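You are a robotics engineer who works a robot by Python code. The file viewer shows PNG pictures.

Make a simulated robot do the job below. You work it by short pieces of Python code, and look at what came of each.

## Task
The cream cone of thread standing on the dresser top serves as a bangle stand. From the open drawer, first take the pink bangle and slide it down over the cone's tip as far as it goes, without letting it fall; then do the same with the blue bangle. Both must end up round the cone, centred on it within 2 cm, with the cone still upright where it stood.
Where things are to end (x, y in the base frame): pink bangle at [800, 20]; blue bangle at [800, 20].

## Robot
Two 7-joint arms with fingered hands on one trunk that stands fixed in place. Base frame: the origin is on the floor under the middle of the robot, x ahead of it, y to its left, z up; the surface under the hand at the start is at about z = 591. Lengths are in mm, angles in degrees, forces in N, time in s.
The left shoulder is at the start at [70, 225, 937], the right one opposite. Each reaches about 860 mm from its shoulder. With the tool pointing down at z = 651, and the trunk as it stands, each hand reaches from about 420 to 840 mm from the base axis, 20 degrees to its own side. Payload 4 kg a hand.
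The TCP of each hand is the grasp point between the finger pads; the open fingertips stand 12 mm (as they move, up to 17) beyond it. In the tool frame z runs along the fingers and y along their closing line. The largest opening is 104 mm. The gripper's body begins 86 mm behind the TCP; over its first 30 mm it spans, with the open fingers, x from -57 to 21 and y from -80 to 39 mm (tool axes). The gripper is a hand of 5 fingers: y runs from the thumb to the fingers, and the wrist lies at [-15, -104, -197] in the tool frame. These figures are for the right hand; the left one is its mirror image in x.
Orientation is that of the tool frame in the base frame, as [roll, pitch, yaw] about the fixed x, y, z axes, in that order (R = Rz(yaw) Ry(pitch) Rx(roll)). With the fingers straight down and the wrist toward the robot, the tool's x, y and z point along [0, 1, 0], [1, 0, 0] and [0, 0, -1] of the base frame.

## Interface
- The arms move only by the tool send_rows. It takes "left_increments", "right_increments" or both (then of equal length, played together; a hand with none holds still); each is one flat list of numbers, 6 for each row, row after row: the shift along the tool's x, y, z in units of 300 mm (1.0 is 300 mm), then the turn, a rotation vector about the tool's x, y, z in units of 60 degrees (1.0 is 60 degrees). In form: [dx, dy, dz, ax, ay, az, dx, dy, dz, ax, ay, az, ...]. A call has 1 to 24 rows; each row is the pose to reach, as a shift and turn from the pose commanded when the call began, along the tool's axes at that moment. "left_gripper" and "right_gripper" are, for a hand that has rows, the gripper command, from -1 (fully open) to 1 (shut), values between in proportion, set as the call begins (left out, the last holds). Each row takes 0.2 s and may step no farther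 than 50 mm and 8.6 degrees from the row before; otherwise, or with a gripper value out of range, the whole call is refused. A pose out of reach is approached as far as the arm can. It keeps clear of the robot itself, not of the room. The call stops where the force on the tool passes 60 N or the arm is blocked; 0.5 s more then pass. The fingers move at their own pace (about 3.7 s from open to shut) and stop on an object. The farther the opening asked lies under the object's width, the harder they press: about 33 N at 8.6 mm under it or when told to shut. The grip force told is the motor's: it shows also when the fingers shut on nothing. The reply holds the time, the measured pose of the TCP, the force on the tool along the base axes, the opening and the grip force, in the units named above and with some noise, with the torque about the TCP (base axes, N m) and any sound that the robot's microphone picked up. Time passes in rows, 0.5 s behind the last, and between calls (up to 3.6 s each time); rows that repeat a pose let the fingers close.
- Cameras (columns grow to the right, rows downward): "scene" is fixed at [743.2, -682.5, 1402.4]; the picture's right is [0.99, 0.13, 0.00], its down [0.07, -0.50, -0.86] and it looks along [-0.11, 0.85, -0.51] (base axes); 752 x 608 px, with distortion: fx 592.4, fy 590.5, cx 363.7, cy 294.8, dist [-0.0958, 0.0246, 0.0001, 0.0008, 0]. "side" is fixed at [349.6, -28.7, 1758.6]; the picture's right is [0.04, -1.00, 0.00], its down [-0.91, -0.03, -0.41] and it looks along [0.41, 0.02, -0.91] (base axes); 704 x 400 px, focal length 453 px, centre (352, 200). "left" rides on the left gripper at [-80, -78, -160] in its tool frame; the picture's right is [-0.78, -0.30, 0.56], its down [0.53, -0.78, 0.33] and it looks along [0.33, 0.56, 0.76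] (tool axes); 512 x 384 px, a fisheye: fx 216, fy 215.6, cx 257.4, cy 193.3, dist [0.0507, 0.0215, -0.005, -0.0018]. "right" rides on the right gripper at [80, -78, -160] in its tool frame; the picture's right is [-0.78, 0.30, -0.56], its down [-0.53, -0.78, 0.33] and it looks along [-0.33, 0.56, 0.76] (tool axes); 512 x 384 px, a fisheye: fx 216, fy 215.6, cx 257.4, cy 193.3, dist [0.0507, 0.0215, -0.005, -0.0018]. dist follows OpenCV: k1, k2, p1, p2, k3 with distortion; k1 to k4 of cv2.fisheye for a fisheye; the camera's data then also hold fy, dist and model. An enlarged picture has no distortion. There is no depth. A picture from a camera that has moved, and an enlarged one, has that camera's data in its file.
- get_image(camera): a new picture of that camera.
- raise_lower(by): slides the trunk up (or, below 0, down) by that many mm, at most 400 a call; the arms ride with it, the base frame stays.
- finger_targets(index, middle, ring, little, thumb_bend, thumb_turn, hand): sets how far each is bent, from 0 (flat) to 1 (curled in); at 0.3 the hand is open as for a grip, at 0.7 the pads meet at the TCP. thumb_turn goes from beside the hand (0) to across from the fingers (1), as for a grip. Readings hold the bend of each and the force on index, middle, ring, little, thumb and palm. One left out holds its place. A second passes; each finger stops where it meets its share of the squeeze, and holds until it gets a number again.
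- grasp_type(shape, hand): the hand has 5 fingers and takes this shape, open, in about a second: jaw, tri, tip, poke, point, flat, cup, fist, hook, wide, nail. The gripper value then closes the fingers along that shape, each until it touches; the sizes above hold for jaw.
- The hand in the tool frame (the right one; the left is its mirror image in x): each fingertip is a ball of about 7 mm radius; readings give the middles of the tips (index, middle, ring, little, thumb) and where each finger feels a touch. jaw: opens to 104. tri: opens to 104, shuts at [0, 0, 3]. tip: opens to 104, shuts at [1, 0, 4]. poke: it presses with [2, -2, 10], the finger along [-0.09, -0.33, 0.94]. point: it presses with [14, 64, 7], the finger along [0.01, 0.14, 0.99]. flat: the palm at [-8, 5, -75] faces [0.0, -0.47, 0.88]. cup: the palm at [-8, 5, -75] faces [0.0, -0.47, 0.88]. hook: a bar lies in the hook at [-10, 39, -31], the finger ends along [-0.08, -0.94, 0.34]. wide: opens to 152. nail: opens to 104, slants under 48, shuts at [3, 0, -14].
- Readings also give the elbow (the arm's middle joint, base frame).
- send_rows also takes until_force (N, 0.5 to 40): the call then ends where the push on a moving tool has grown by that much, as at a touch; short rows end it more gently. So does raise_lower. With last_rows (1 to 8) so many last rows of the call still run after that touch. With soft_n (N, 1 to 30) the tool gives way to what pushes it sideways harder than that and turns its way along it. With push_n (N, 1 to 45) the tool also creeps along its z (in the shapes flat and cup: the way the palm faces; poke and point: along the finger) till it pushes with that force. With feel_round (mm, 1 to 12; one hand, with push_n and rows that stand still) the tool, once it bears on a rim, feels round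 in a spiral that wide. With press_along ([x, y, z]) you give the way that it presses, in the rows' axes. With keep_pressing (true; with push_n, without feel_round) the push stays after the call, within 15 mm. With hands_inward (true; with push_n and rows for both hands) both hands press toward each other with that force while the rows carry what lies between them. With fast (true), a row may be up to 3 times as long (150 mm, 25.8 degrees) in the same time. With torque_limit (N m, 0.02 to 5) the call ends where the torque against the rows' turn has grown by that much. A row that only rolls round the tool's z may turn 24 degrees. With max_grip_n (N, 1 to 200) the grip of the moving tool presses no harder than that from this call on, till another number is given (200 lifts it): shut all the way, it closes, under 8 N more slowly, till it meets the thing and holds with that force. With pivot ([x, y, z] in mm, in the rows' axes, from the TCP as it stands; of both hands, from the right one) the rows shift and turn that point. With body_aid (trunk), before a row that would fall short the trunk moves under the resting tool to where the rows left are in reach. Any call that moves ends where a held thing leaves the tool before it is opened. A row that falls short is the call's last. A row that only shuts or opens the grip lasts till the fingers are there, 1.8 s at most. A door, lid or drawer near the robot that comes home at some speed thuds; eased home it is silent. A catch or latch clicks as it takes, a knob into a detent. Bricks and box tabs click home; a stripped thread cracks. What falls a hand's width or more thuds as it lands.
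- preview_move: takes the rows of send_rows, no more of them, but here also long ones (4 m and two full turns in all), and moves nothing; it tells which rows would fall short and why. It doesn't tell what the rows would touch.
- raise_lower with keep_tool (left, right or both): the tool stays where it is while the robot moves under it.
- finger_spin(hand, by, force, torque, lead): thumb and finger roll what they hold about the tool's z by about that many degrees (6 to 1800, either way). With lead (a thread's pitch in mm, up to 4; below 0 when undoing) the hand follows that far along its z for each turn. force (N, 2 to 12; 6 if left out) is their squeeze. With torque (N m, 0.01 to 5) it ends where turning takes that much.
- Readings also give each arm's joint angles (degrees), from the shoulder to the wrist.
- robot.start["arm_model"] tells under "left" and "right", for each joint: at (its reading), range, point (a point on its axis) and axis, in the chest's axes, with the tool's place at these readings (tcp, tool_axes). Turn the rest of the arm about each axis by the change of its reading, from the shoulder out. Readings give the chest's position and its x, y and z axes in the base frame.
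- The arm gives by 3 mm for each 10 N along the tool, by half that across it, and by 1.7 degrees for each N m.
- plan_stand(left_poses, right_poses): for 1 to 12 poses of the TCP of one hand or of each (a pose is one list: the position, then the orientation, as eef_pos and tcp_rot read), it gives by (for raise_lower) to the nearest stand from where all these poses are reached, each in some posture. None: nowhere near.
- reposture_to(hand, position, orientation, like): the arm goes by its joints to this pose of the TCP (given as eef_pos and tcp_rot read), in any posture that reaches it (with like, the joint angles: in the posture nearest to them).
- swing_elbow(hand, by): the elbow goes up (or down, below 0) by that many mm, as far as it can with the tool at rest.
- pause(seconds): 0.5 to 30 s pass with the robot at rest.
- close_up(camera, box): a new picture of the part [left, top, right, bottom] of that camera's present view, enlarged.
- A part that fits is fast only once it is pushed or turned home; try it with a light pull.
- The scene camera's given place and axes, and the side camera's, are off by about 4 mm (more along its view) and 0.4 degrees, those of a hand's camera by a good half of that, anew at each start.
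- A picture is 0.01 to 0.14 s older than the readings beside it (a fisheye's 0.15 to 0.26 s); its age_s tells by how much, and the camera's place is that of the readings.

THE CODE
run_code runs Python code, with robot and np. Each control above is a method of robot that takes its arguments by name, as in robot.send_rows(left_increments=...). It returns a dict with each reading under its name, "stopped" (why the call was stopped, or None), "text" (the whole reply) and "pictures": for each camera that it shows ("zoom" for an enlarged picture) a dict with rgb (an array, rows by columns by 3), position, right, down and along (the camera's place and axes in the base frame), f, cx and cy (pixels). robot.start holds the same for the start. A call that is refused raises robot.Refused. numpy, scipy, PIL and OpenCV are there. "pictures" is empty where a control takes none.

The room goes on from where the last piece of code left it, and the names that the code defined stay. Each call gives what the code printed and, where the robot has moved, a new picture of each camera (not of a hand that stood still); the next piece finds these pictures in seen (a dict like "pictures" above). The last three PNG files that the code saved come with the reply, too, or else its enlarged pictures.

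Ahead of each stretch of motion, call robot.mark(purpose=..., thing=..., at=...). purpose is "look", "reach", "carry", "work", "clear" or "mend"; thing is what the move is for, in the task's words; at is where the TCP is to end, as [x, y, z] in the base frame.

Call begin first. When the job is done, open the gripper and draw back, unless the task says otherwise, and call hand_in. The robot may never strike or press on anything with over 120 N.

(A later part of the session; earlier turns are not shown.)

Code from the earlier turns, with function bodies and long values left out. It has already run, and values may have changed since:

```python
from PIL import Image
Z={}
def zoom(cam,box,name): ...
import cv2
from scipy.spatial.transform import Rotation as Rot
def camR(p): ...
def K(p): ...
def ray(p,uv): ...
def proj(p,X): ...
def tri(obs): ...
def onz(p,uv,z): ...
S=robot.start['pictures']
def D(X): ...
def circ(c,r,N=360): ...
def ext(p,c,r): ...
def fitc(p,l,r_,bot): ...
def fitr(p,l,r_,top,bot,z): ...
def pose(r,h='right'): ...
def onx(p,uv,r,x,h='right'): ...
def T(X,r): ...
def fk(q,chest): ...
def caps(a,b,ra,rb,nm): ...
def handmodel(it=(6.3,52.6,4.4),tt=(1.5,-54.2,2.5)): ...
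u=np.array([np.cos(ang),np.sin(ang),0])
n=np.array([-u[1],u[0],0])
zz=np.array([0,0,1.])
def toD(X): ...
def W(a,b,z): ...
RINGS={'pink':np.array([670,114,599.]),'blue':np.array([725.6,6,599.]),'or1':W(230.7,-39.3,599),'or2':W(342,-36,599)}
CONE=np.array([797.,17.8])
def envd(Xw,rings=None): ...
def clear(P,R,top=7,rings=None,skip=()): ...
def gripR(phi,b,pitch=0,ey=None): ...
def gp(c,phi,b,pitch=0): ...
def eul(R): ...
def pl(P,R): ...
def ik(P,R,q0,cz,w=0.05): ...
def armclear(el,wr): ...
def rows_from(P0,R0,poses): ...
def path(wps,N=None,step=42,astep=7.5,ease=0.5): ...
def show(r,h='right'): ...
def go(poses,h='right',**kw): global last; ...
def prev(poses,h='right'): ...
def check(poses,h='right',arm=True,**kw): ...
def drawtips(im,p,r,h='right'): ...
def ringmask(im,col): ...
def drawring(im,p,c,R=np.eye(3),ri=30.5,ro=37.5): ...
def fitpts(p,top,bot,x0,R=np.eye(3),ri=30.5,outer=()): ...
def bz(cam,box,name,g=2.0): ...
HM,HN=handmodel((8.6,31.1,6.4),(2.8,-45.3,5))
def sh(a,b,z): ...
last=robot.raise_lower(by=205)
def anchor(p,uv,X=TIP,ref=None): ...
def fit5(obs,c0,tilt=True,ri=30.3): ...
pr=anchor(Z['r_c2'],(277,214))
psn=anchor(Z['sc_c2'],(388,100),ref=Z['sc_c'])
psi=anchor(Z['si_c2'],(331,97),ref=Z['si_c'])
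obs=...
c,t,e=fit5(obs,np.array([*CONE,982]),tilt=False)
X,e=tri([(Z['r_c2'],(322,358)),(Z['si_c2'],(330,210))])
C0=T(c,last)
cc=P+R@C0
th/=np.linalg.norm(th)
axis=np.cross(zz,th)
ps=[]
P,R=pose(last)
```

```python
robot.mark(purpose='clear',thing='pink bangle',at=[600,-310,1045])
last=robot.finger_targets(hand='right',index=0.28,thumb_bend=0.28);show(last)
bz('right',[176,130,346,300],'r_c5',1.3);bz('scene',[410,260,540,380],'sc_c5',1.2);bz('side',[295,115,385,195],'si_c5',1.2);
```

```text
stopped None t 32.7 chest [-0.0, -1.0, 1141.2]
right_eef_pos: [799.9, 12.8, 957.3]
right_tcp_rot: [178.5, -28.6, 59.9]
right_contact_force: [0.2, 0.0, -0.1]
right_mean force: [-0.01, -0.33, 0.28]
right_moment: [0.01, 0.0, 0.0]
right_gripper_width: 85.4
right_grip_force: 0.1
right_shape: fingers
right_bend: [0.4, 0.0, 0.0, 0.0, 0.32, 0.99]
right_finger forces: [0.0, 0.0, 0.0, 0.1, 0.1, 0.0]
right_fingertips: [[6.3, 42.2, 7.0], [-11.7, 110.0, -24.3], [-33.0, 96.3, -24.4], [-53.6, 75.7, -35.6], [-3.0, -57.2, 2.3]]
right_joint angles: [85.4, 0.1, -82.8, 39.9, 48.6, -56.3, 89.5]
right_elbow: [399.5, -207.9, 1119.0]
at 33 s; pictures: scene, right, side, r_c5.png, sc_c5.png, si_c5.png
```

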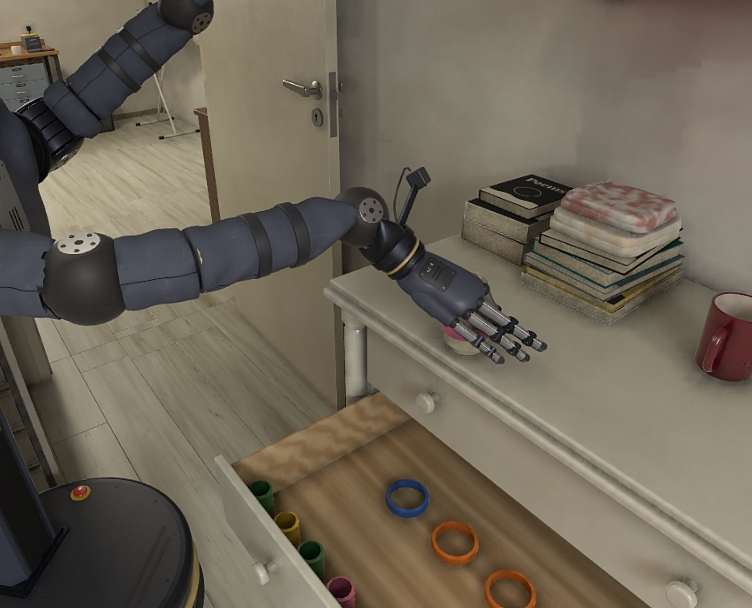

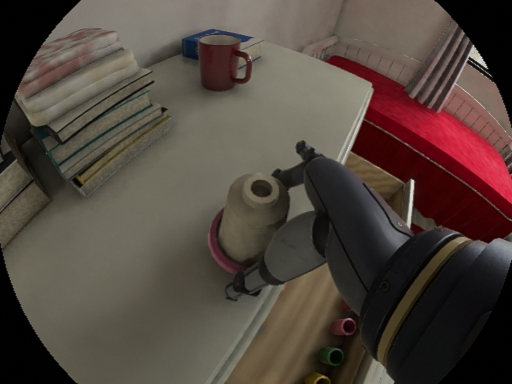

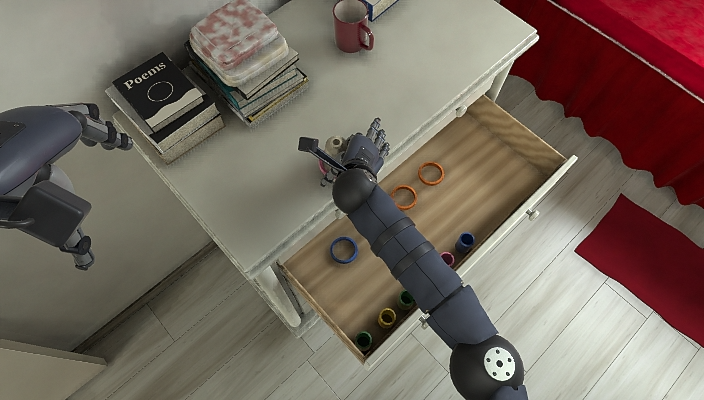

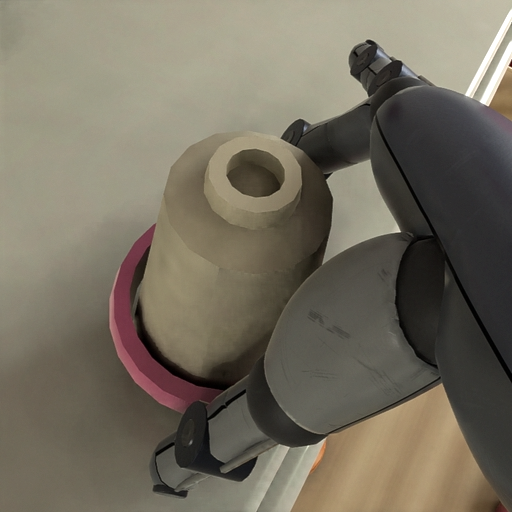

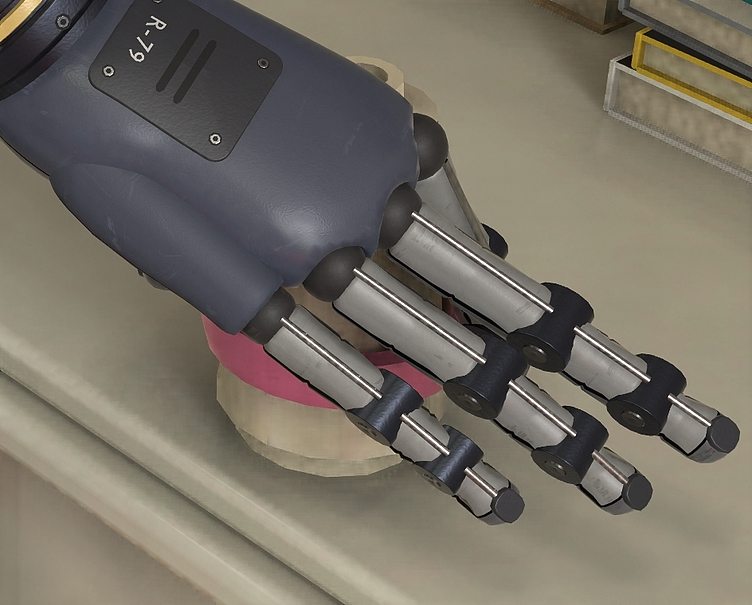

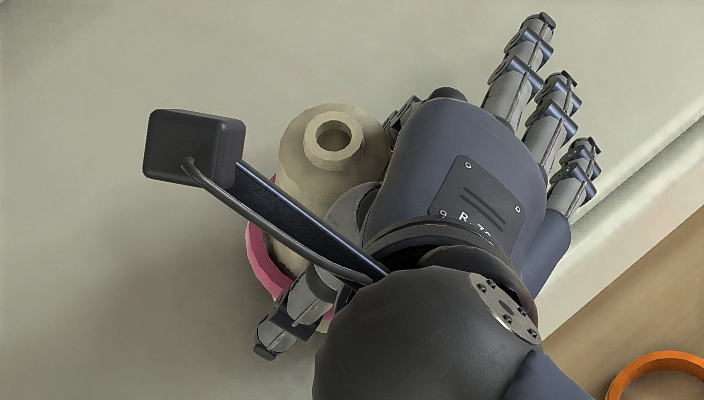

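```python
P,R=pose(last);HM,HN=handmodel((6.3,43,7),(-3,-57,2.3));RINGS['pink']=np.array([*CONE,953])
lat=np.array([np.cos(np.radians(-117)),np.sin(np.radians(-117)),0]);fw=np.array([np.cos(np.radians(-27)),np.sin(np.radians(-27)),0])
wp=[(P,R),(P+16*lat+1.5*fw+22*zz,R),(P+75*lat+55*zz,R),(np.array([625,-290,1040.]),R)]
ps=path(wp[:3],step=24,ease=0.5,N=6)[:4];ps=ps+path([ps[-1],wp[2],wp[3]],step=42,ease=0.8);check(ps);prev(ps)
go(ps)
bz('scene',[410,255,530,375],'sc_c6',1.2);bz('side',[300,125,380,195],'si_c6',1.2);
```

```text
[162.  16. 961.] [(5.1, 'pink', 'index'), (9.2, 'cone', 'thenar'), (39.5, 'top', 'thumb')] [ 86.   2. -83.  43.  49. -58.  90.] 0 (123.0, 'cone')
[167.   3. 977.] [(16.4, 'pink', 'thumb'), (17.6, 'cone', 'thumb'), (55.4, 'top', 'thumb')] [ 87.   5. -82.  48.  49. -60.  91.] 0 (141.0, 'cone')
[173. -13. 990.] [(28.6, 'cone', 'index'), (31.2, 'pink', 'thumb'), (68.4, 'top', 'thumb')] [ 88.   9. -82.  53.  50. -62.  91.] 0 (159.0, 'cone')
[ 178.  -31. 1000.] [(41.0, 'cone', 'index'), (47.0, 'pink', 'index'), (81.0, 'top', 'index')] [ 89.  13. -81.  59.  50. -64.  92.] 0 (177.0, 'cone')
[ 184.  -54. 1008.] [(60.3, 'cone', 'index'), (65.4, 'pink', 'index'), (89.6, 'top', 'index')] [ 89.  18. -81.  65.  50. -66.  93.] 0 (198.0, 'cone')
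[ 192.  -85. 1014.] [(88.2, 'cone', 'index'), (90.3, 'pink', 'index'), (103.3, 'top', 'index')] [ 89.  24. -81.  73.  51. -67.  94.] 0 (225.0, 'cone')
[ 200. -117. 1019.] [(118.0, 'cone', 'index'), (118.0, 'pink', 'index'), (122.9, 'top', 'index')] [ 89.  29. -80.  79.  52. -68.  94.] 0 (252.0, 'cone')
[ 208. -148. 1023.] [(146.2, 'top', 'index'), (147.2, 'pink', 'index'), (147.7, 'mould', 'index')] [ 89.  35. -80.  85.  52. -69.  94.] 0 (280.0, 'cone')
[ 216. -179. 1027.] [(171.0, 'mould', 'index'), (171.6, 'top', 'index'), (177.2, 'pink', 'index')] [ 89.  40. -79.  90.  54. -69.  93.] 0 (308.0, 'cone')
[ 224. -210. 1030.] [(196.0, 'mould', 'index'), (198.4, 'top', 'index'), (207.7, 'pink', 'index')] [ 89.  46. -78.  94.  55. -69.  92.] 0 (337.0, 'cone')
[ 232. -242. 1033.] [(222.3, 'mould', 'index'), (226.0, 'top', 'index'), (238.5, 'pink', 'index')] [ 89.  51. -78.  98.  57. -69.  90.] 0 (366.0, 'cone')
[ 240. -273. 1034.] [(249.4, 'mould', 'index'), (254.2, 'top', 'index'), (269.5, 'pink', 'index')] [ 88.  56. -77. 101.  58. -68.  88.] 0 (395.0, 'cone')
[ 247. -302. 1035.] [(274.3, 'mould', 'index'), (279.9, 'top', 'index'), (297.6, 'pink', 'index')] [ 88.  61. -77. 104.  60. -67.  86.] 0 (422.0, 'cone')
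[ 251. -317. 1035.] [(287.7, 'mould', 'index'), (293.7, 'top', 'index'), (307.0, 'front', 'thumb')] [ 88.  64. -76. 105.  61. -66.  85.] 0 (436.0, 'cone')
every row is in reach
right fingertips at the last pose, as now bent (base frame): [[665.0, -304.0, 1039.0], [708.0, -364.0, 1059.0], [687.0, -374.0, 1049.0], [657.0, -384.0, 1049.0], [574.0, -262.0, 1037.0]]
stopped None t 36.0 chest [-0.1, -1.2, 1141.3]
right_eef_pos: [624.5, -290.3, 1041.9]
right_tcp_rot: [178.4, -28.6, 60.0]
right_contact_force: [0.7, -0.2, -0.6]
right_moment: [0.02, 0.01, -0.03]
right_gripper_width: 95.3
right_grip_force: 0.0
right_shape: fingers
right_bend: [0.36, 0.0, 0.0, 0.0, 0.29, 1.0]
right_finger forces: [0.0, 0.0, 0.0, 0.0, 0.1, 0.0]
right_fingertips: [[6.2, 48.1, 5.8], [-11.0, 107.8, -21.7], [-33.0, 96.3, -24.4], [-53.6, 75.7, -35.6], [-4.2, -61.4, 1.0]]
right_joint angles: [86.2, 63.3, -74.0, 104.6, 60.8, -67.1, 84.4]
right_elbow: [234.7, -510.1, 1137.3]
right joints allow a turn about the tool's z of: [130.0, -170.0]
at 36 s; pictures: scene, right, side, sc_c6.png, si_c6.png
```

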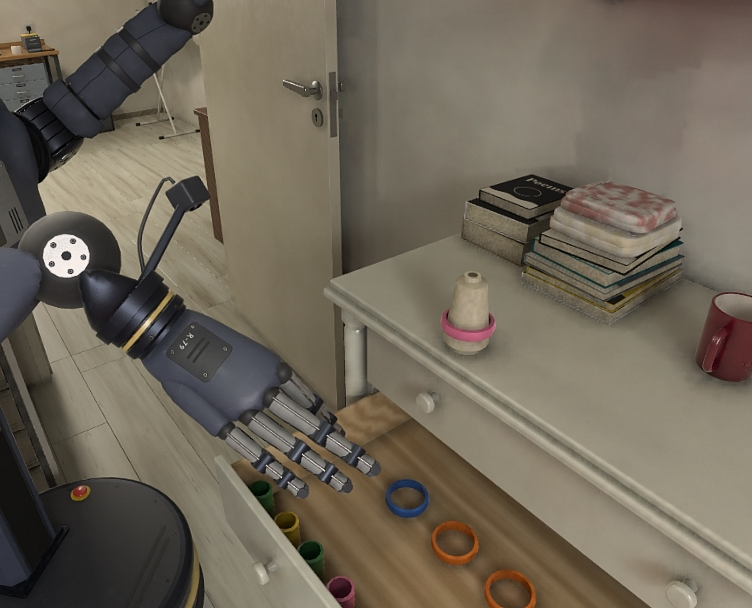

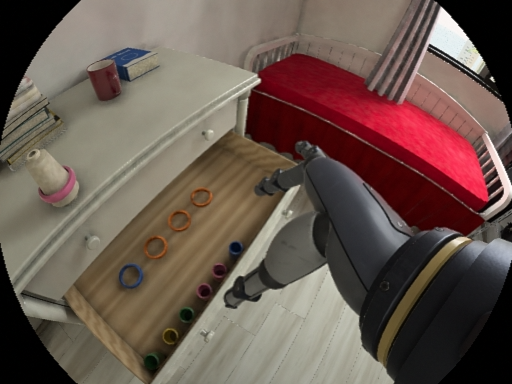

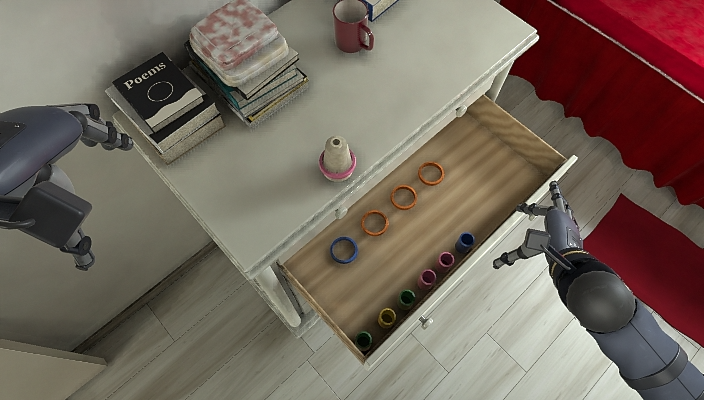

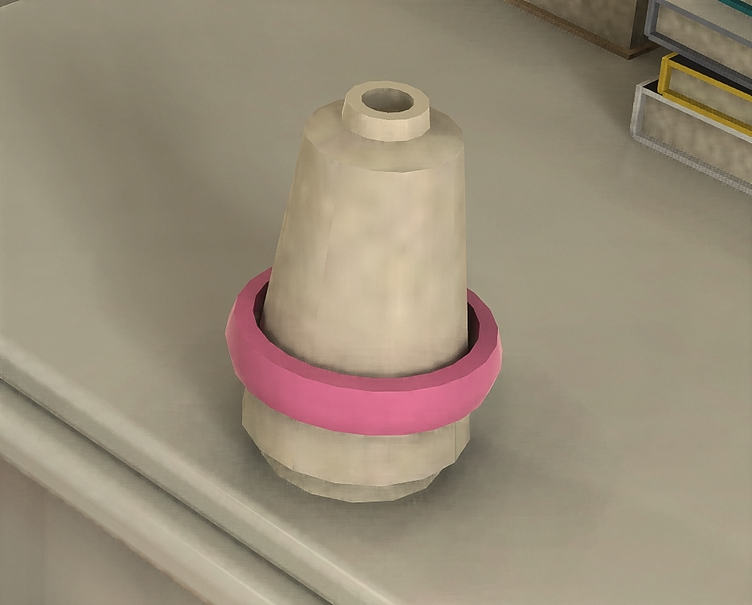

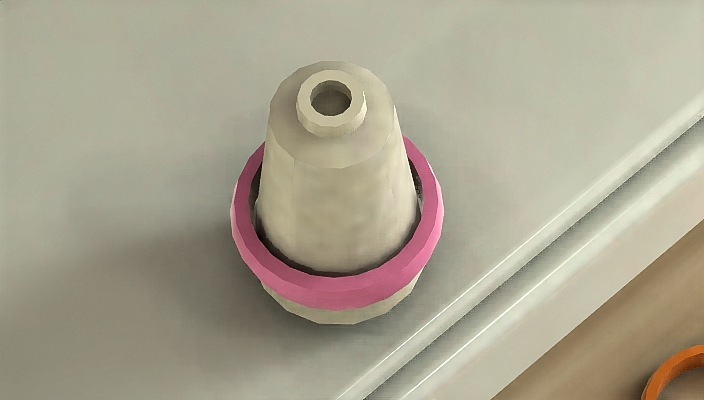

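```python
PR_,RR_=pose(last,'right');RH=np.c_[HM[:,:3]@RR_.T+PR_-[0,0,80],HM[:,3]]
AM=robot.start['arm_model']['left'];RG=np.array(AM['range'])
def lefthand(it,tt):
    H,N=handmodel((-it[0],it[1],it[2]),(-tt[0],tt[1],tt[2]));H[:,0]*=-1;return H,N
HM,HN=lefthand((-6.3,52.6,4.4),(-1,-56,2))
C0=np.array([-3.5,-3,7.2]);EY=np.array([-5.5,80,1.8]);EY/=np.linalg.norm(EY);B=-29
def checkL(poses,cz,q=None,**kw):
    q=np.array(last['left_joint angles']) if q is None else q
    for P,R in poses:
        q,e,J=ik(P,R,q,cz);Xw=HM[:,:3]@R.T+P
        dr=(np.linalg.norm(Xw[:,None]-RH[None,:,:3],axis=2)-HM[:,3:4]-RH[None,:,3]).min()
        print(toD(P+R@C0)[0].round(),clear(P,R,3,**kw),q.round(),f'{e:.0f}',armclear(J[3],J[5])[0],'RH',round(dr))
    return q
for phi in (60,50,45,35): print(phi,clear(*gp(RINGS['blue'],phi,B)))
PH=45;bu,bn,_=toD(RINGS['blue'])[0];print(bu,bn)
PL,RL=pose(last,'left');print(toD(PL))
wp=[(PL-[0,0,80],RL),gp(W(10,-170,1040),25,-17),gp(W(85,-190,890),39,-26),gp(W(108,-168,765),PH,B),gp(W(bu,-122,690),PH,B),gp(W(bu,bn-35,636),PH,B)]
ps=path(wp,step=45);q=checkL(ps+[gp(RINGS['blue'],PH,B)],1061)
prev([(P+[0,0,80],R) for P,R in ps+[gp(RINGS['blue'],PH,B)]],'left')
cs=[gp([*CONE,1053],35,B),gp([*CONE,965],35,B)];checkL(cs,1061,q)
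prev([(P+[0,0,80],R) for P,R in [wp[1],wp[2],wp[5],wp[2]]+cs],'left')
```

```text
60 [(4.0, 'floor', 'index'), (6.3, 'blue', 'thumb'), (42.1, 'upfront', 'palm'), (42.3, 'rail', 'index'), (48.0, 'wall', 'palm'), (57.0, 'knob', 'cam'), (68.1, 'or1', 'thumb')]
50 [(4.0, 'floor', 'index'), (6.3, 'blue', 'thumb'), (34.3, 'wall', 'wrist'), (36.6, 'rail', 'index'), (37.2, 'upfront', 'palm'), (57.2, 'knob', 'cam'), (63.9, 'back', 'middle')]
45 [(4.0, 'floor', 'index'), (6.3, 'blue', 'thumb'), (27.9, 'wall', 'wrist'), (34.1, 'rail', 'index'), (35.2, 'upfront', 'palm'), (56.4, 'knob', 'cam'), (60.8, 'back', 'middle')]
35 [(4.0, 'floor', 'index'), (6.3, 'blue', 'thumb'), (17.7, 'wall', 'wrist'), (29.2, 'rail', 'palm'), (31.9, 'upfront', 'palm'), (54.7, 'knob', 'cam'), (56.8, 'back', 'middle')]
116.8761513773822 -37.846733534233046
[[-174.13859476  -47.06505939 1380.4       ]]
[-161.  -62. 1279.] [(359.9, 'top', 'index'), (360.5, 'cone', 'middle'), (372.9, 'mould', 'index')] [ 127.   30.  -64.   72.   81. -115.   42.] 0 (413.0, 'top') RH 425
[-136.  -82. 1250.] [(326.3, 'cone', 'middle'), (331.4, 'top', 'index'), (344.0, 'mould', 'index')] [ 123.   29.  -64.   78.   81. -114.   53.] 0 (396.0, 'top') RH 390
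[-111. -100. 1220.] [(292.4, 'cone', 'middle'), (302.5, 'top', 'index'), (314.4, 'mould', 'index')] [ 120.   28.  -65.   84.   80. -112.   63.] 0 (378.0, 'top') RH 350
[ -87. -116. 1188.] [(259.3, 'cone', 'middle'), (273.3, 'top', 'index'), (284.4, 'mould', 'index')] [ 117.   26.  -66.   88.   78. -110.   72.] 0 (358.0, 'top') RH 310
[ -63. -131. 1155.] [(226.9, 'cone', 'middle'), (243.9, 'top', 'index'), (254.0, 'mould', 'index')] [ 114.   24.  -67.   92.   75. -109.   82.] 0 (336.0, 'top') RH 270
[ -40. -145. 1121.] [(195.8, 'cone', 'middle'), (214.7, 'top', 'index'), (223.5, 'mould', 'index')] [ 111.   22.  -69.   95.   72. -107.   90.] 0 (312.0, 'top') RH 232
[ -17. -157. 1087.] [(167.9, 'cone', 'middle'), (185.2, 'top', 'middle'), (191.3, 'pink', 'middle')] [ 107.   20.  -72.   96.   69. -106.   98.] 0 (287.0, 'top') RH 195
[   4. -167. 1051.] [(145.3, 'cone', 'middle'), (150.6, 'top', 'middle'), (160.0, 'pink', 'middle')] [ 104.   17.  -74.   97.   65. -105.  106.] 0 (261.0, 'top') RH 161
[  25. -177. 1015.] [(117.3, 'top', 'middle'), (125.9, 'mould', 'middle'), (130.8, 'cone', 'middle')] [ 100.   14.  -77.   97.   60. -103.  113.] 0 (235.0, 'top') RH 129
[  47. -186.  979.] [(88.2, 'top', 'middle'), (93.4, 'mould', 'middle'), (112.7, 'pink', 'middle')] [  97.   11.  -80.   96.   56. -102.  120.] 0 (211.0, 'top') RH 101
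[  67. -192.  941.] [(63.9, 'mould', 'middle'), (65.0, 'top', 'middle'), (100.7, 'upfront', 'middle')] [  93.    8.  -83.   94.   51. -100.  126.] 0 (187.0, 'top') RH 83
[  82. -192.  901.] [(42.1, 'mould', 'middle'), (53.5, 'top', 'middle'), (82.8, 'upfront', 'middle')] [ 89.   6. -86.  91.  46. -98. 132.] 0 (166.0, 'mould') RH 83
[  90. -185.  860.] [(35.5, 'mould', 'middle'), (54.9, 'top', 'middle'), (72.8, 'knob', 'middle')] [ 85.   5. -89.  89.  42. -95. 136.] 0 (145.0, 'mould') RH 102
[  97. -179.  818.] [(50.0, 'mould', 'middle'), (54.2, 'knob', 'middle'), (68.6, 'upfront', 'middle')] [ 82.   4. -92.  85.  38. -92. 140.] 0 (128.0, 'mould') RH 113
[ 105. -171.  776.] [(45.4, 'knob', 'middle'), (61.5, 'upfront', 'middle'), (71.9, 'front', 'thumb')] [ 78.   2. -95.  80.  34. -88. 142.] 0 (115.0, 'mould') RH 103
[ 113. -156.  737.] [(46.7, 'upfront', 'middle'), (47.1, 'knob', 'middle'), (64.4, 'front', 'thumb')] [ 75.   2. -97.  74.  32. -83. 142.] 0 (104.0, 'mould') RH 109
[ 116. -131.  702.] [(26.1, 'upfront', 'middle'), (40.0, 'rail', 'middle'), (56.5, 'knob', 'middle')] [ 72.   2. -99.  68.  30. -77. 141.] 0 (93.0, 'mould') RH 136
[ 118. -104.  668.] [(25.6, 'upfront', 'middle'), (27.7, 'rail', 'middle'), (55.5, 'wall', 'palm')] [  69.    1. -100.   61.   28.  -70.  139.] 0 (84.0, 'front') RH 168
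[117. -82. 645.] [(27.0, 'rail', 'middle'), (30.1, 'upfront', 'middle'), (38.1, 'blue', 'index')] [  68.    1. -100.   55.   28.  -64.  138.] 0 (74.0, 'wall') RH 197
[117. -73. 636.] [(26.5, 'blue', 'index'), (27.7, 'rail', 'middle'), (32.6, 'upfront', 'middle')] [  67.    0. -101.   52.   28.  -62.  137.] 0 (65.0, 'wall') RH 209
[117. -38. 599.] [(4.0, 'floor', 'index'), (6.3, 'blue', 'thumb'), (27.9, 'wall', 'wrist')] [  63.   -3. -101.   37.   28.  -51.  134.] 0 (32.0, 'wall') RH 255
every row is in reach
left fingertips at the last pose, as now bent (base frame): [[768.0, 52.0, 684.0], [757.0, 62.0, 675.0], [745.0, 73.0, 670.0], [727.0, 86.0, 680.0], [686.0, -33.0, 683.0]]
[ 159.   21. 1053.] [(42.6, 'cone', 'thumb'), (89.8, 'pink', 'index'), (134.0, 'top', 'index')] [102.  -1. -77.  33.  57. -72.  84.] 0 (190.0, 'cone') RH 247
[159.  21. 965.] [(9.7, 'cone', 'thenar'), (10.6, 'pink', 'thumb'), (46.0, 'top', 'index')] [ 94.   4. -80.  44.  52. -69.  93.] 0 (126.0, 'cone') RH 237
every row is in reach
left fingertips at the last pose, as now bent (base frame): [[845.0, 56.0, 1050.0], [837.0, 67.0, 1041.0], [827.0, 81.0, 1036.0], [811.0, 97.0, 1046.0], [751.0, -13.0, 1050.0]]
at 36 s; pictures: scene, side
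```

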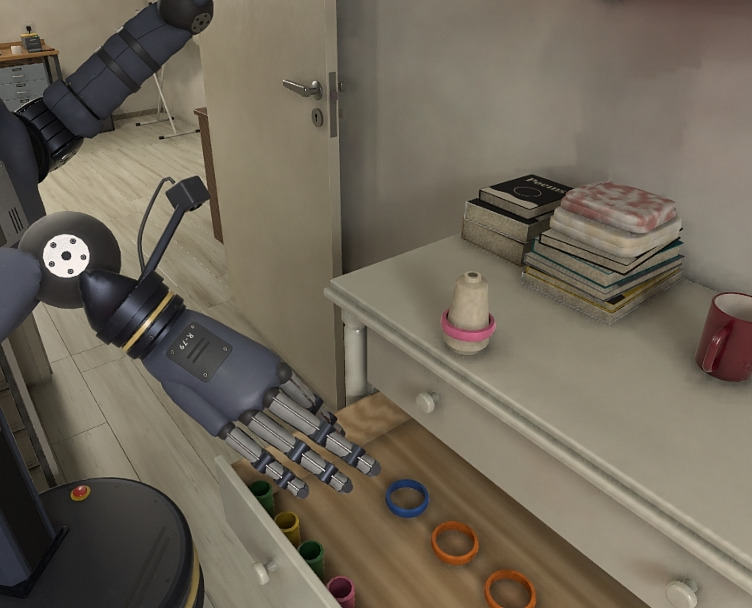

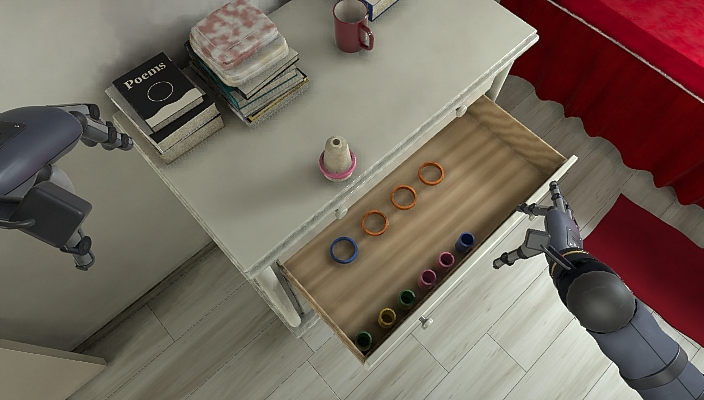

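```python
robot.mark(purpose='reach',thing='blue bangle',at=[723,13,604])
last=robot.finger_targets(hand='left',index=0.35,thumb_bend=0.35,middle=0.0,ring=0.0,little=0.0)
last=robot.raise_lower(by=-80);show(last,'left')
wp=[pose(last,'left'),gp(W(10,-170,1040),25,-17),gp(W(85,-192,890),39,-26),gp(W(108,-170,765),PH,B),gp(W(bu,-126,688),PH,B),gp(W(bu,bn-22,630),PH,B)]
ps=path(wp,step=42)
go(ps,'left',max_grip_n=4);print(wp[-1][0],eul(wp[-1][1]))
p=robot.get_image(camera='left')['pictures']['left'];c=proj(p,RINGS['blue'])[0];print(c)
bz('left',[c[0]-75,c[1]-55,c[0]+65,c[1]+85],'l_b1',1.8);
```

```text
stopped None t 38.8 chest [-0.1, 0.6, 1062.8]
left_eef_pos: [512.8, 204.9, 1301.7]
left_tcp_rot: [-179.9, 0.0, 90.1]
left_contact_force: [0.6, 0.3, -0.7]
left_moment: [0.0, -0.03, -0.03]
left_gripper_width: 91.0
left_grip_force: 0.1
left_shape: fingers
left_bend: [0.35, 0.0, 0.0, 0.0, 0.32, 1.0]
left_finger forces: [0.0, 0.0, 0.1, 0.0, 0.1, 0.0]
left_fingertips: [[-6.2, 51.7, 3.9], [11.2, 105.7, -19.9], [31.9, 97.7, -24.0], [53.3, 77.9, -38.2], [-1.3, -54.1, 3.3]]
left_joint angles: [128.2, 29.7, -63.8, 68.2, 80.4, -115.2, 36.6]
left_elbow: [297.0, 375.4, 1253.4]
stopped None t 43.7 chest [0.6, -0.5, 1061.3]
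left_eef_pos: [709.0, -3.1, 631.3]
left_tcp_rot: [-179.2, 28.9, 139.2]
left_contact_force: [-0.5, 0.6, -0.7]
left_moment: [-0.01, -0.02, 0.03]
left_gripper_width: 97.0
left_grip_force: 0.0
left_shape: fingers
left_bend: [0.35, 0.02, 0.0, 0.0, 0.32, 1.0]
left_finger forces: [0.1, 0.0, 0.1, 0.0, 0.0, 0.0]
left_fingertips: [[-6.2, 51.7, 3.9], [11.5, 103.6, -18.3], [31.9, 97.7, -24.0], [54.5, 79.3, -41.5], [-1.5, -60.0, 1.4]]
left_joint angles: [69.9, -1.4, -109.7, 46.9, 35.1, -56.0, 139.6]
left_elbow: [377.3, 196.2, 942.0]
left joints allow a turn about the tool's z of: [70.0, -30.0]
[707.04978708  -2.89862609 634.56557742] [-179.11072221   28.9417911   139.49411194]
[263.68791015 228.22445798]
at 44 s; pictures: scene, right, left, side, l_b1.png
```

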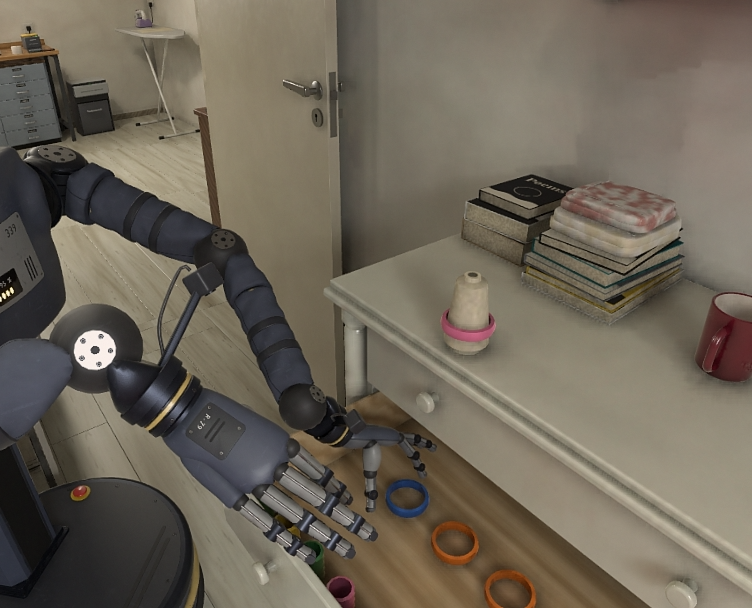

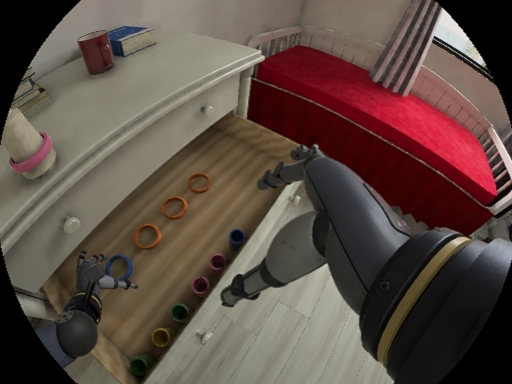

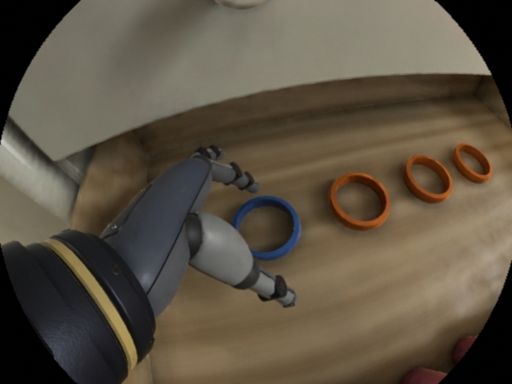

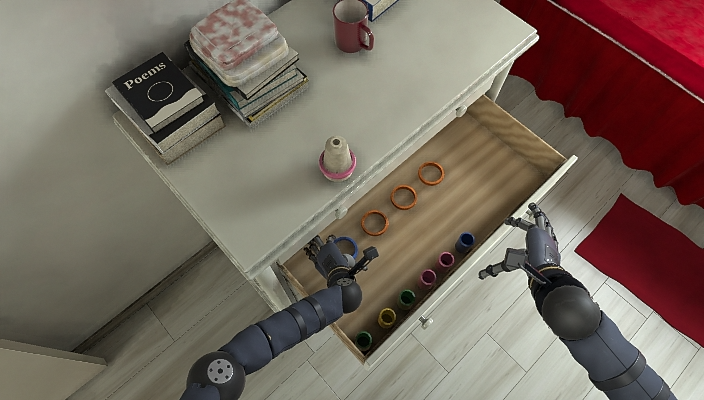

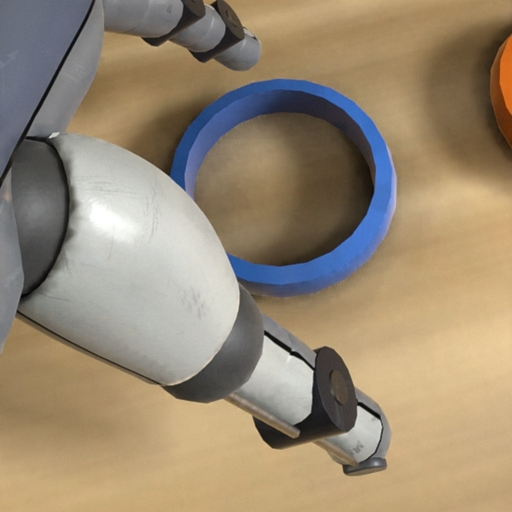

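```python
p=Z['l_b1'];print(p['age_s'],T(p['position'],last) if 0 else '')
def T(X,r,h='left'):P,R=pose(r,h);return (R.T@(np.array(X)-P)).round(1)
print('cam in tool',T(p['position'],last),'start',T(S['left']['position'],robot.start))
for z in (603,607,611):print(z,fitr(p,184,377,90,266,z))
ps_=bz('scene',[350,425,450,530],'sc_b1',1.5)
im=np.clip(ps_['rgb']*1.5,0,255).astype(np.uint8);drawtips(im,ps_,last,'left');drawring(im,ps_,RINGS['blue']);Image.fromarray(im).save('sc_b1.png')
im=np.clip(p['rgb']*1.5,0,255).astype(np.uint8);drawtips(im,p,last,'left');drawring(im,p,RINGS['blue']);Image.fromarray(im).save('o1.png')
pi_=bz('side',[305,220,385,295],'si_b1',1.5)
im=np.clip(pi_['rgb']*1.5,0,255).astype(np.uint8);drawtips(im,pi_,last,'left');drawring(im,pi_,RINGS['blue']);Image.fromarray(im).save('si_b1.png')
```

```text
0.243 
cam in tool [ -81.3  -77.6 -158.6] start [ -81.1  -77.6 -158.4]
603 (array([729. ,   5.6,  31. ]), array([ 0.6, -0.6, -0.7,  0.6]))
607 (array([727.5,   4.5,  30.4]), array([ 0.6, -0.6, -0.7,  0.6]))
611 (array([726.1,   3.3,  29.8]), array([ 0.6, -0.6, -0.7,  0.6]))
at 44 s; pictures: sc_b1.png, o1.png, si_b1.png
```

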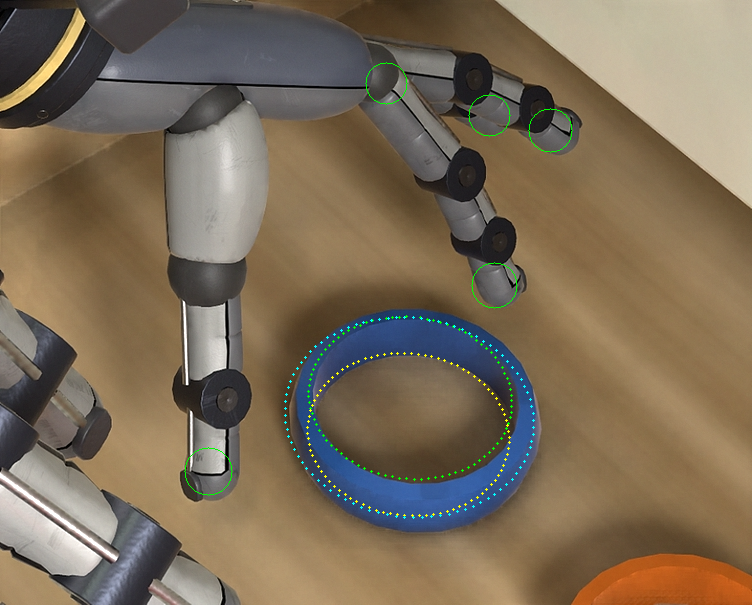

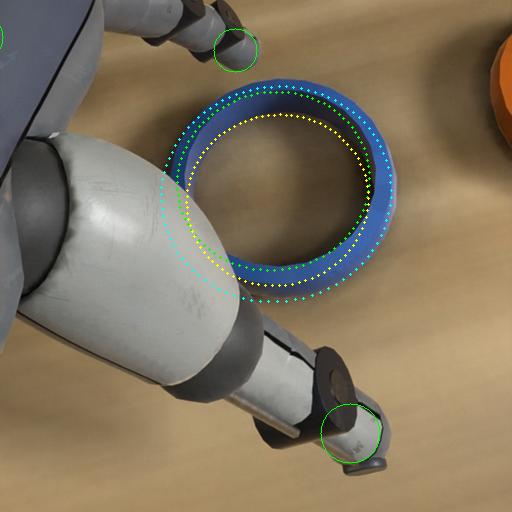

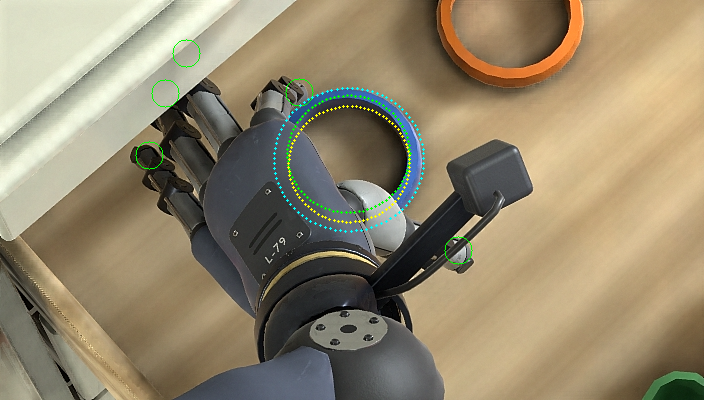

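```python
RINGS['blue']=np.array([727.2,4.6,599.])
tgt=gp(RINGS['blue']-[0,0,0.3],PH,B)
ps=path([pose(last,'left'),gp(RINGS['blue']+[0,0,17]-4*n,PH,B),gp(RINGS['blue']+[0,0,9],PH,B),tgt],step=5)
go(ps,'left',until_force=3);print(tgt[0],eul(tgt[1]))
p=bz('left',[186,170,336,320],'l_b2',1.8)
im=np.clip(p['rgb']*1.5,0,255).astype(np.uint8);drawtips(im,p,last,'left');drawring(im,p,RINGS['blue']);Image.fromarray(im).save('l_b2.png')
bz('scene',[355,440,455,535],'sc_b2',1.5);print(T(RINGS['blue'],last))
```

```text
stopped None t 46.2 chest [-0.0, -0.4, 1063.2]
left_eef_pos: [725.4, 11.2, 604.4]
left_tcp_rot: [-179.2, 28.9, 139.2]
left_contact_force: [0.3, 0.2, -1.2]
left_moment: [0.0, -0.01, 0.01]
left_gripper_width: 97.4
left_grip_force: 0.0
left_shape: fingers
left_bend: [0.35, 0.02, 0.0, 0.0, 0.29, 0.97]
left_finger forces: [0.0, 0.1, 0.0, 0.0, 0.0, 0.0]
left_fingertips: [[-6.2, 51.7, 3.9], [11.5, 103.6, -18.3], [31.9, 97.7, -24.0], [54.5, 79.3, -41.5], [-1.0, -59.0, 2.5]]
left_joint angles: [62.4, -3.6, -97.4, 35.3, 26.0, -51.1, 131.5]
left_elbow: [360.8, 182.8, 909.1]
left joints allow a turn about the tool's z of: [70.0, -20.0]
[724.26034328  11.20332653 603.26557742] [-179.11072221   28.9417911   139.49411194]
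[-2.4 -3.7  7.5]
at 46 s; pictures: scene, left, side, l_b2.png, sc_b2.png
```

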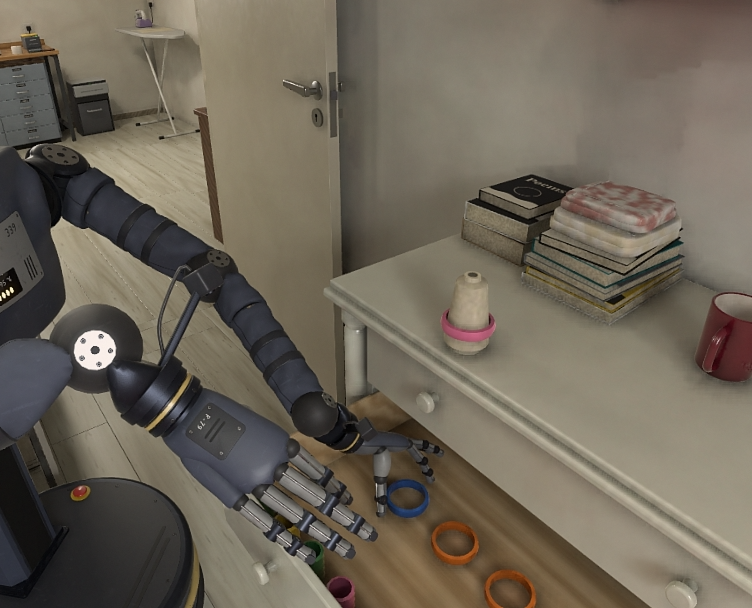

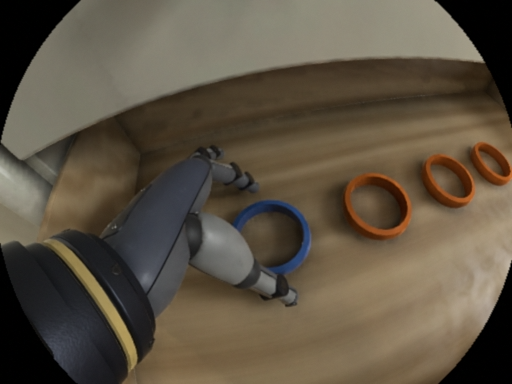

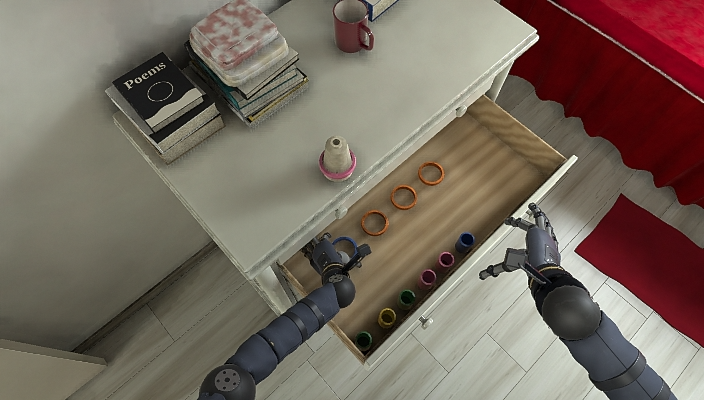

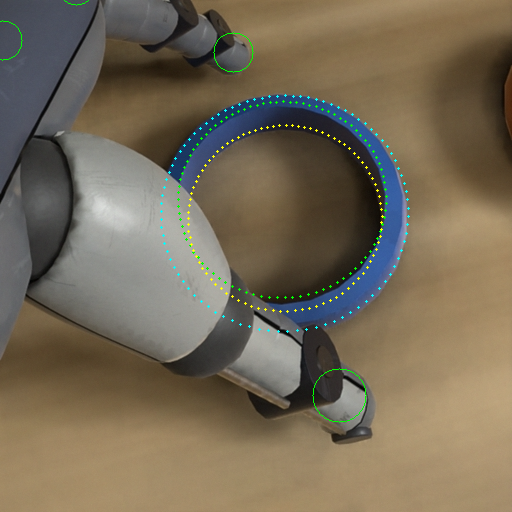

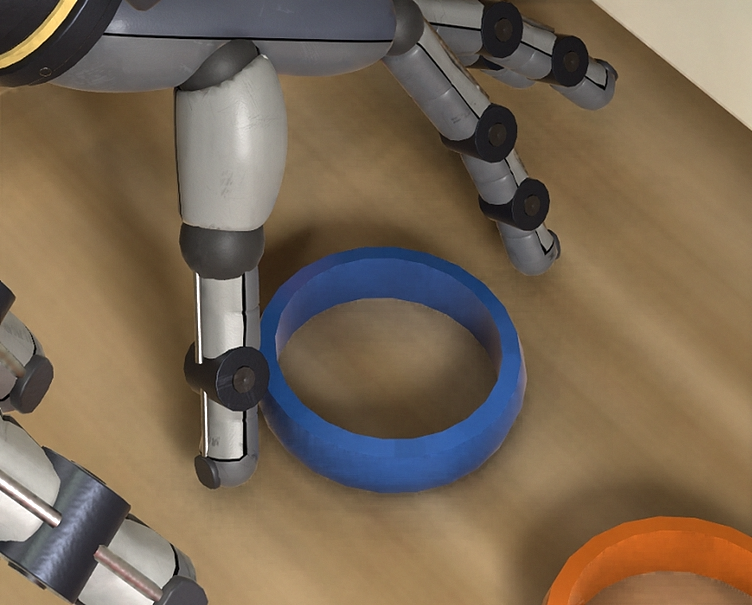

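```python
top=RINGS['blue']+[0,0,8]
def anchor_ring(p,ex):
    c=fitr(p,*ex,607)[0];print(c);q=dict(p);q['position']=np.array(p['position'])+top-[c[0],c[1],607];return q
a=anchor_ring(Z['sc_b2'],(274,503,257,438));b=anchor_ring(Z['l_b2'],(178,387,104,300))
for nm,ua,ub in (('index',(531,251),(233,52)),('thumb',(229,459),(346,403))):
    X,e=tri([(a,ua),(b,ub)]);d=X-RINGS['blue'];print(nm,round(d@u,1),round(d@n,1),round(d[2],1),e)
```

```text
[727.5   5.1  31.1]
[726.6   4.   30.5]
index -2.2 55.4 5.5 [0.1, 0.1]
thumb 1.3 -56.8 5.4 [0.0, 0.0]
at 46 s; pictures: none, as the robot has not moved
```

```python
P,R=pose(last,'left')
go([(P-[0,0,2.8]-0.7*u,R)],'left',until_force=4)
last=robot.finger_targets(hand='left',index=0.68,thumb_bend=0.68);show(last,'left')
bz('left',[186,170,336,320],'l_b3',1.8);bz('scene',[355,440,455,535],'sc_b3',1.5);
```

```text
stopped None t 46.9 chest [-0.0, -0.4, 1063.2]
left_eef_pos: [723.6, 11.6, 601.6]
left_tcp_rot: [-179.2, 28.9, 139.2]
left_contact_force: [0.4, -1.1, -0.1]
left_moment: [0.0, -0.01, 0.0]
left_gripper_width: 96.8
left_grip_force: 0.0
left_shape: fingers
left_bend: [0.35, 0.02, 0.0, 0.0, 0.32, 1.0]
left_finger forces: [0.1, 0.1, 0.0, 0.0, 0.0, 0.0]
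left_fingertips: [[-6.2, 51.7, 3.9], [11.5, 103.6, -18.3], [31.9, 97.7, -24.0], [54.5, 79.3, -41.5], [-1.0, -59.0, 2.5]]
left_joint angles: [62.1, -3.9, -97.5, 34.6, 25.7, -50.7, 131.6]
left_elbow: [358.6, 183.5, 906.2]
left joints allow a turn about the tool's z of: [60.0, -10.0]
stopped None t 48.2 chest [-0.2, -0.4, 1063.2]
left_eef_pos: [723.3, 11.3, 601.9]
left_tcp_rot: [-179.2, 28.9, 139.2]
left_contact_force: [-0.3, 0.8, 0.1]
left_mean force: [0.0, -0.04, -0.04]
left_moment: [-0.01, 0.01, 0.0]
left_gripper_width: 63.4
left_grip_force: 0.1
left_shape: fingers
left_bend: [0.42, 0.02, 0.0, 0.0, 0.32, 0.97]
left_finger forces: [0.6, 0.0, 0.0, 0.0, 0.8, 0.0]
left_fingertips: [[-7.4, 41.2, 6.4], [11.5, 103.6, -18.3], [31.9, 97.7, -24.0], [54.5, 79.3, -41.5], [-3.8, -37.2, 6.8]]
left_touch: [[-8.2, 35.6, 3.7], -, -, -, [-3.3, -29.2, -2.1]]
left_joint angles: [62.1, -3.9, -97.4, 34.8, 25.8, -50.8, 131.6]
left_elbow: [358.6, 183.5, 906.2]
at 48 s; pictures: scene, left, side, l_b3.png, sc_b3.png
```

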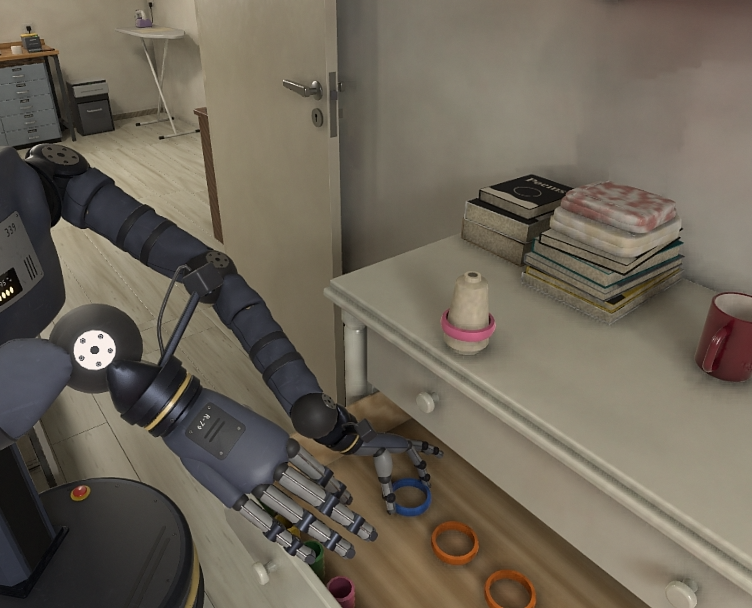

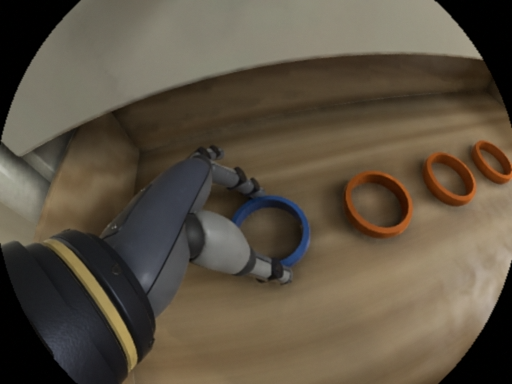

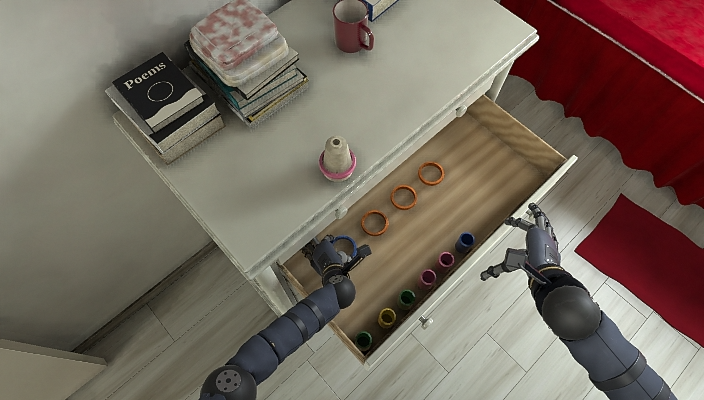

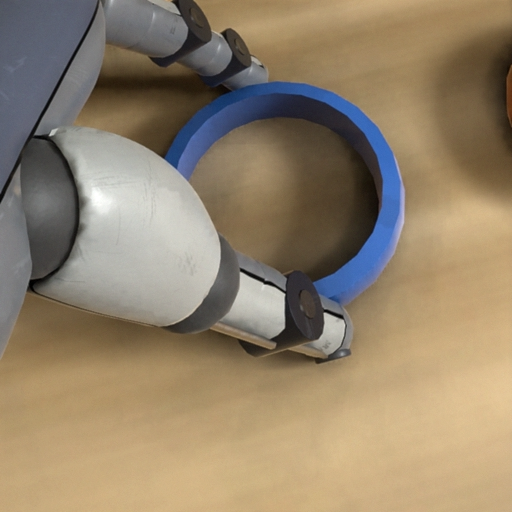

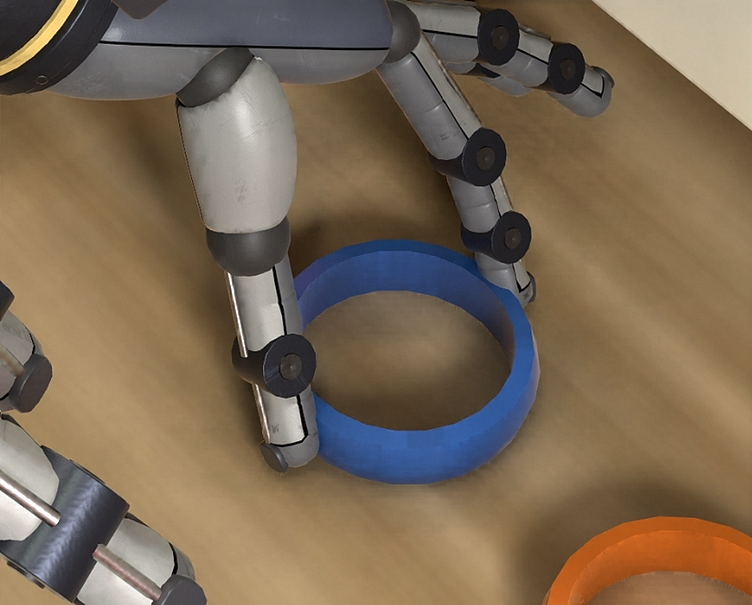

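```python
last=robot.pause(seconds=0.5);print(last['left_finger forces'],last['left_fingertips'])
if min(last['left_finger forces'][0],last['left_finger forces'][4])>2:
    robot.mark(purpose='carry',thing='blue bangle',at=[795,22,974])
    P,R=pose(last,'left')
    go(path([(P,R),sh(0,-3,9),sh(0,-30,32)],step=14),'left',max_grip_n=3)
bz('left',[186,170,336,320],'l_b4',1.8);bz('scene',[350,425,450,530],'sc_b4',1.5);
```

```text
[2.6, 0.0, 0.0, 0.0, 4.2, 0.0] [[-9.1, 41.7, 6.6], [11.5, 103.6, -18.3], [31.9, 97.7, -24.0], [54.5, 79.3, -41.5], [-3.9, -34.2, 7.0]]
stopped None t 50.4 chest [-0.0, -0.3, 1062.7]
left_eef_pos: [702.7, -8.6, 635.8]
left_tcp_rot: [-179.2, 29.0, 139.4]
left_contact_force: [-0.2, -0.2, 0.0]
left_moment: [-0.01, -0.02, -0.02]
left_gripper_width: 61.5
left_grip_force: 2.4
left_shape: fingers
left_bend: [0.42, 0.02, 0.0, 0.0, 0.33, 0.97]
left_finger forces: [2.7, 0.1, 0.0, 0.1, 2.7, 0.1]
left_fingertips: [[-7.8, 39.8, 5.6], [11.5, 103.6, -18.3], [31.9, 97.7, -24.0], [54.5, 79.3, -41.5], [-5.7, -35.3, 7.0]]
left_touch: [[-7.3, 36.1, 4.1], -, -, -, [-6.3, -27.8, -0.5]]
left_joint angles: [62.9, 0.2, -92.9, 48.9, 21.9, -61.4, 132.9]
left_elbow: [361.4, 206.6, 910.8]
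left joints allow a turn about the tool's z of: [130.0, -30.0]
at 50 s; pictures: scene, left, side, l_b4.png, sc_b4.png
```

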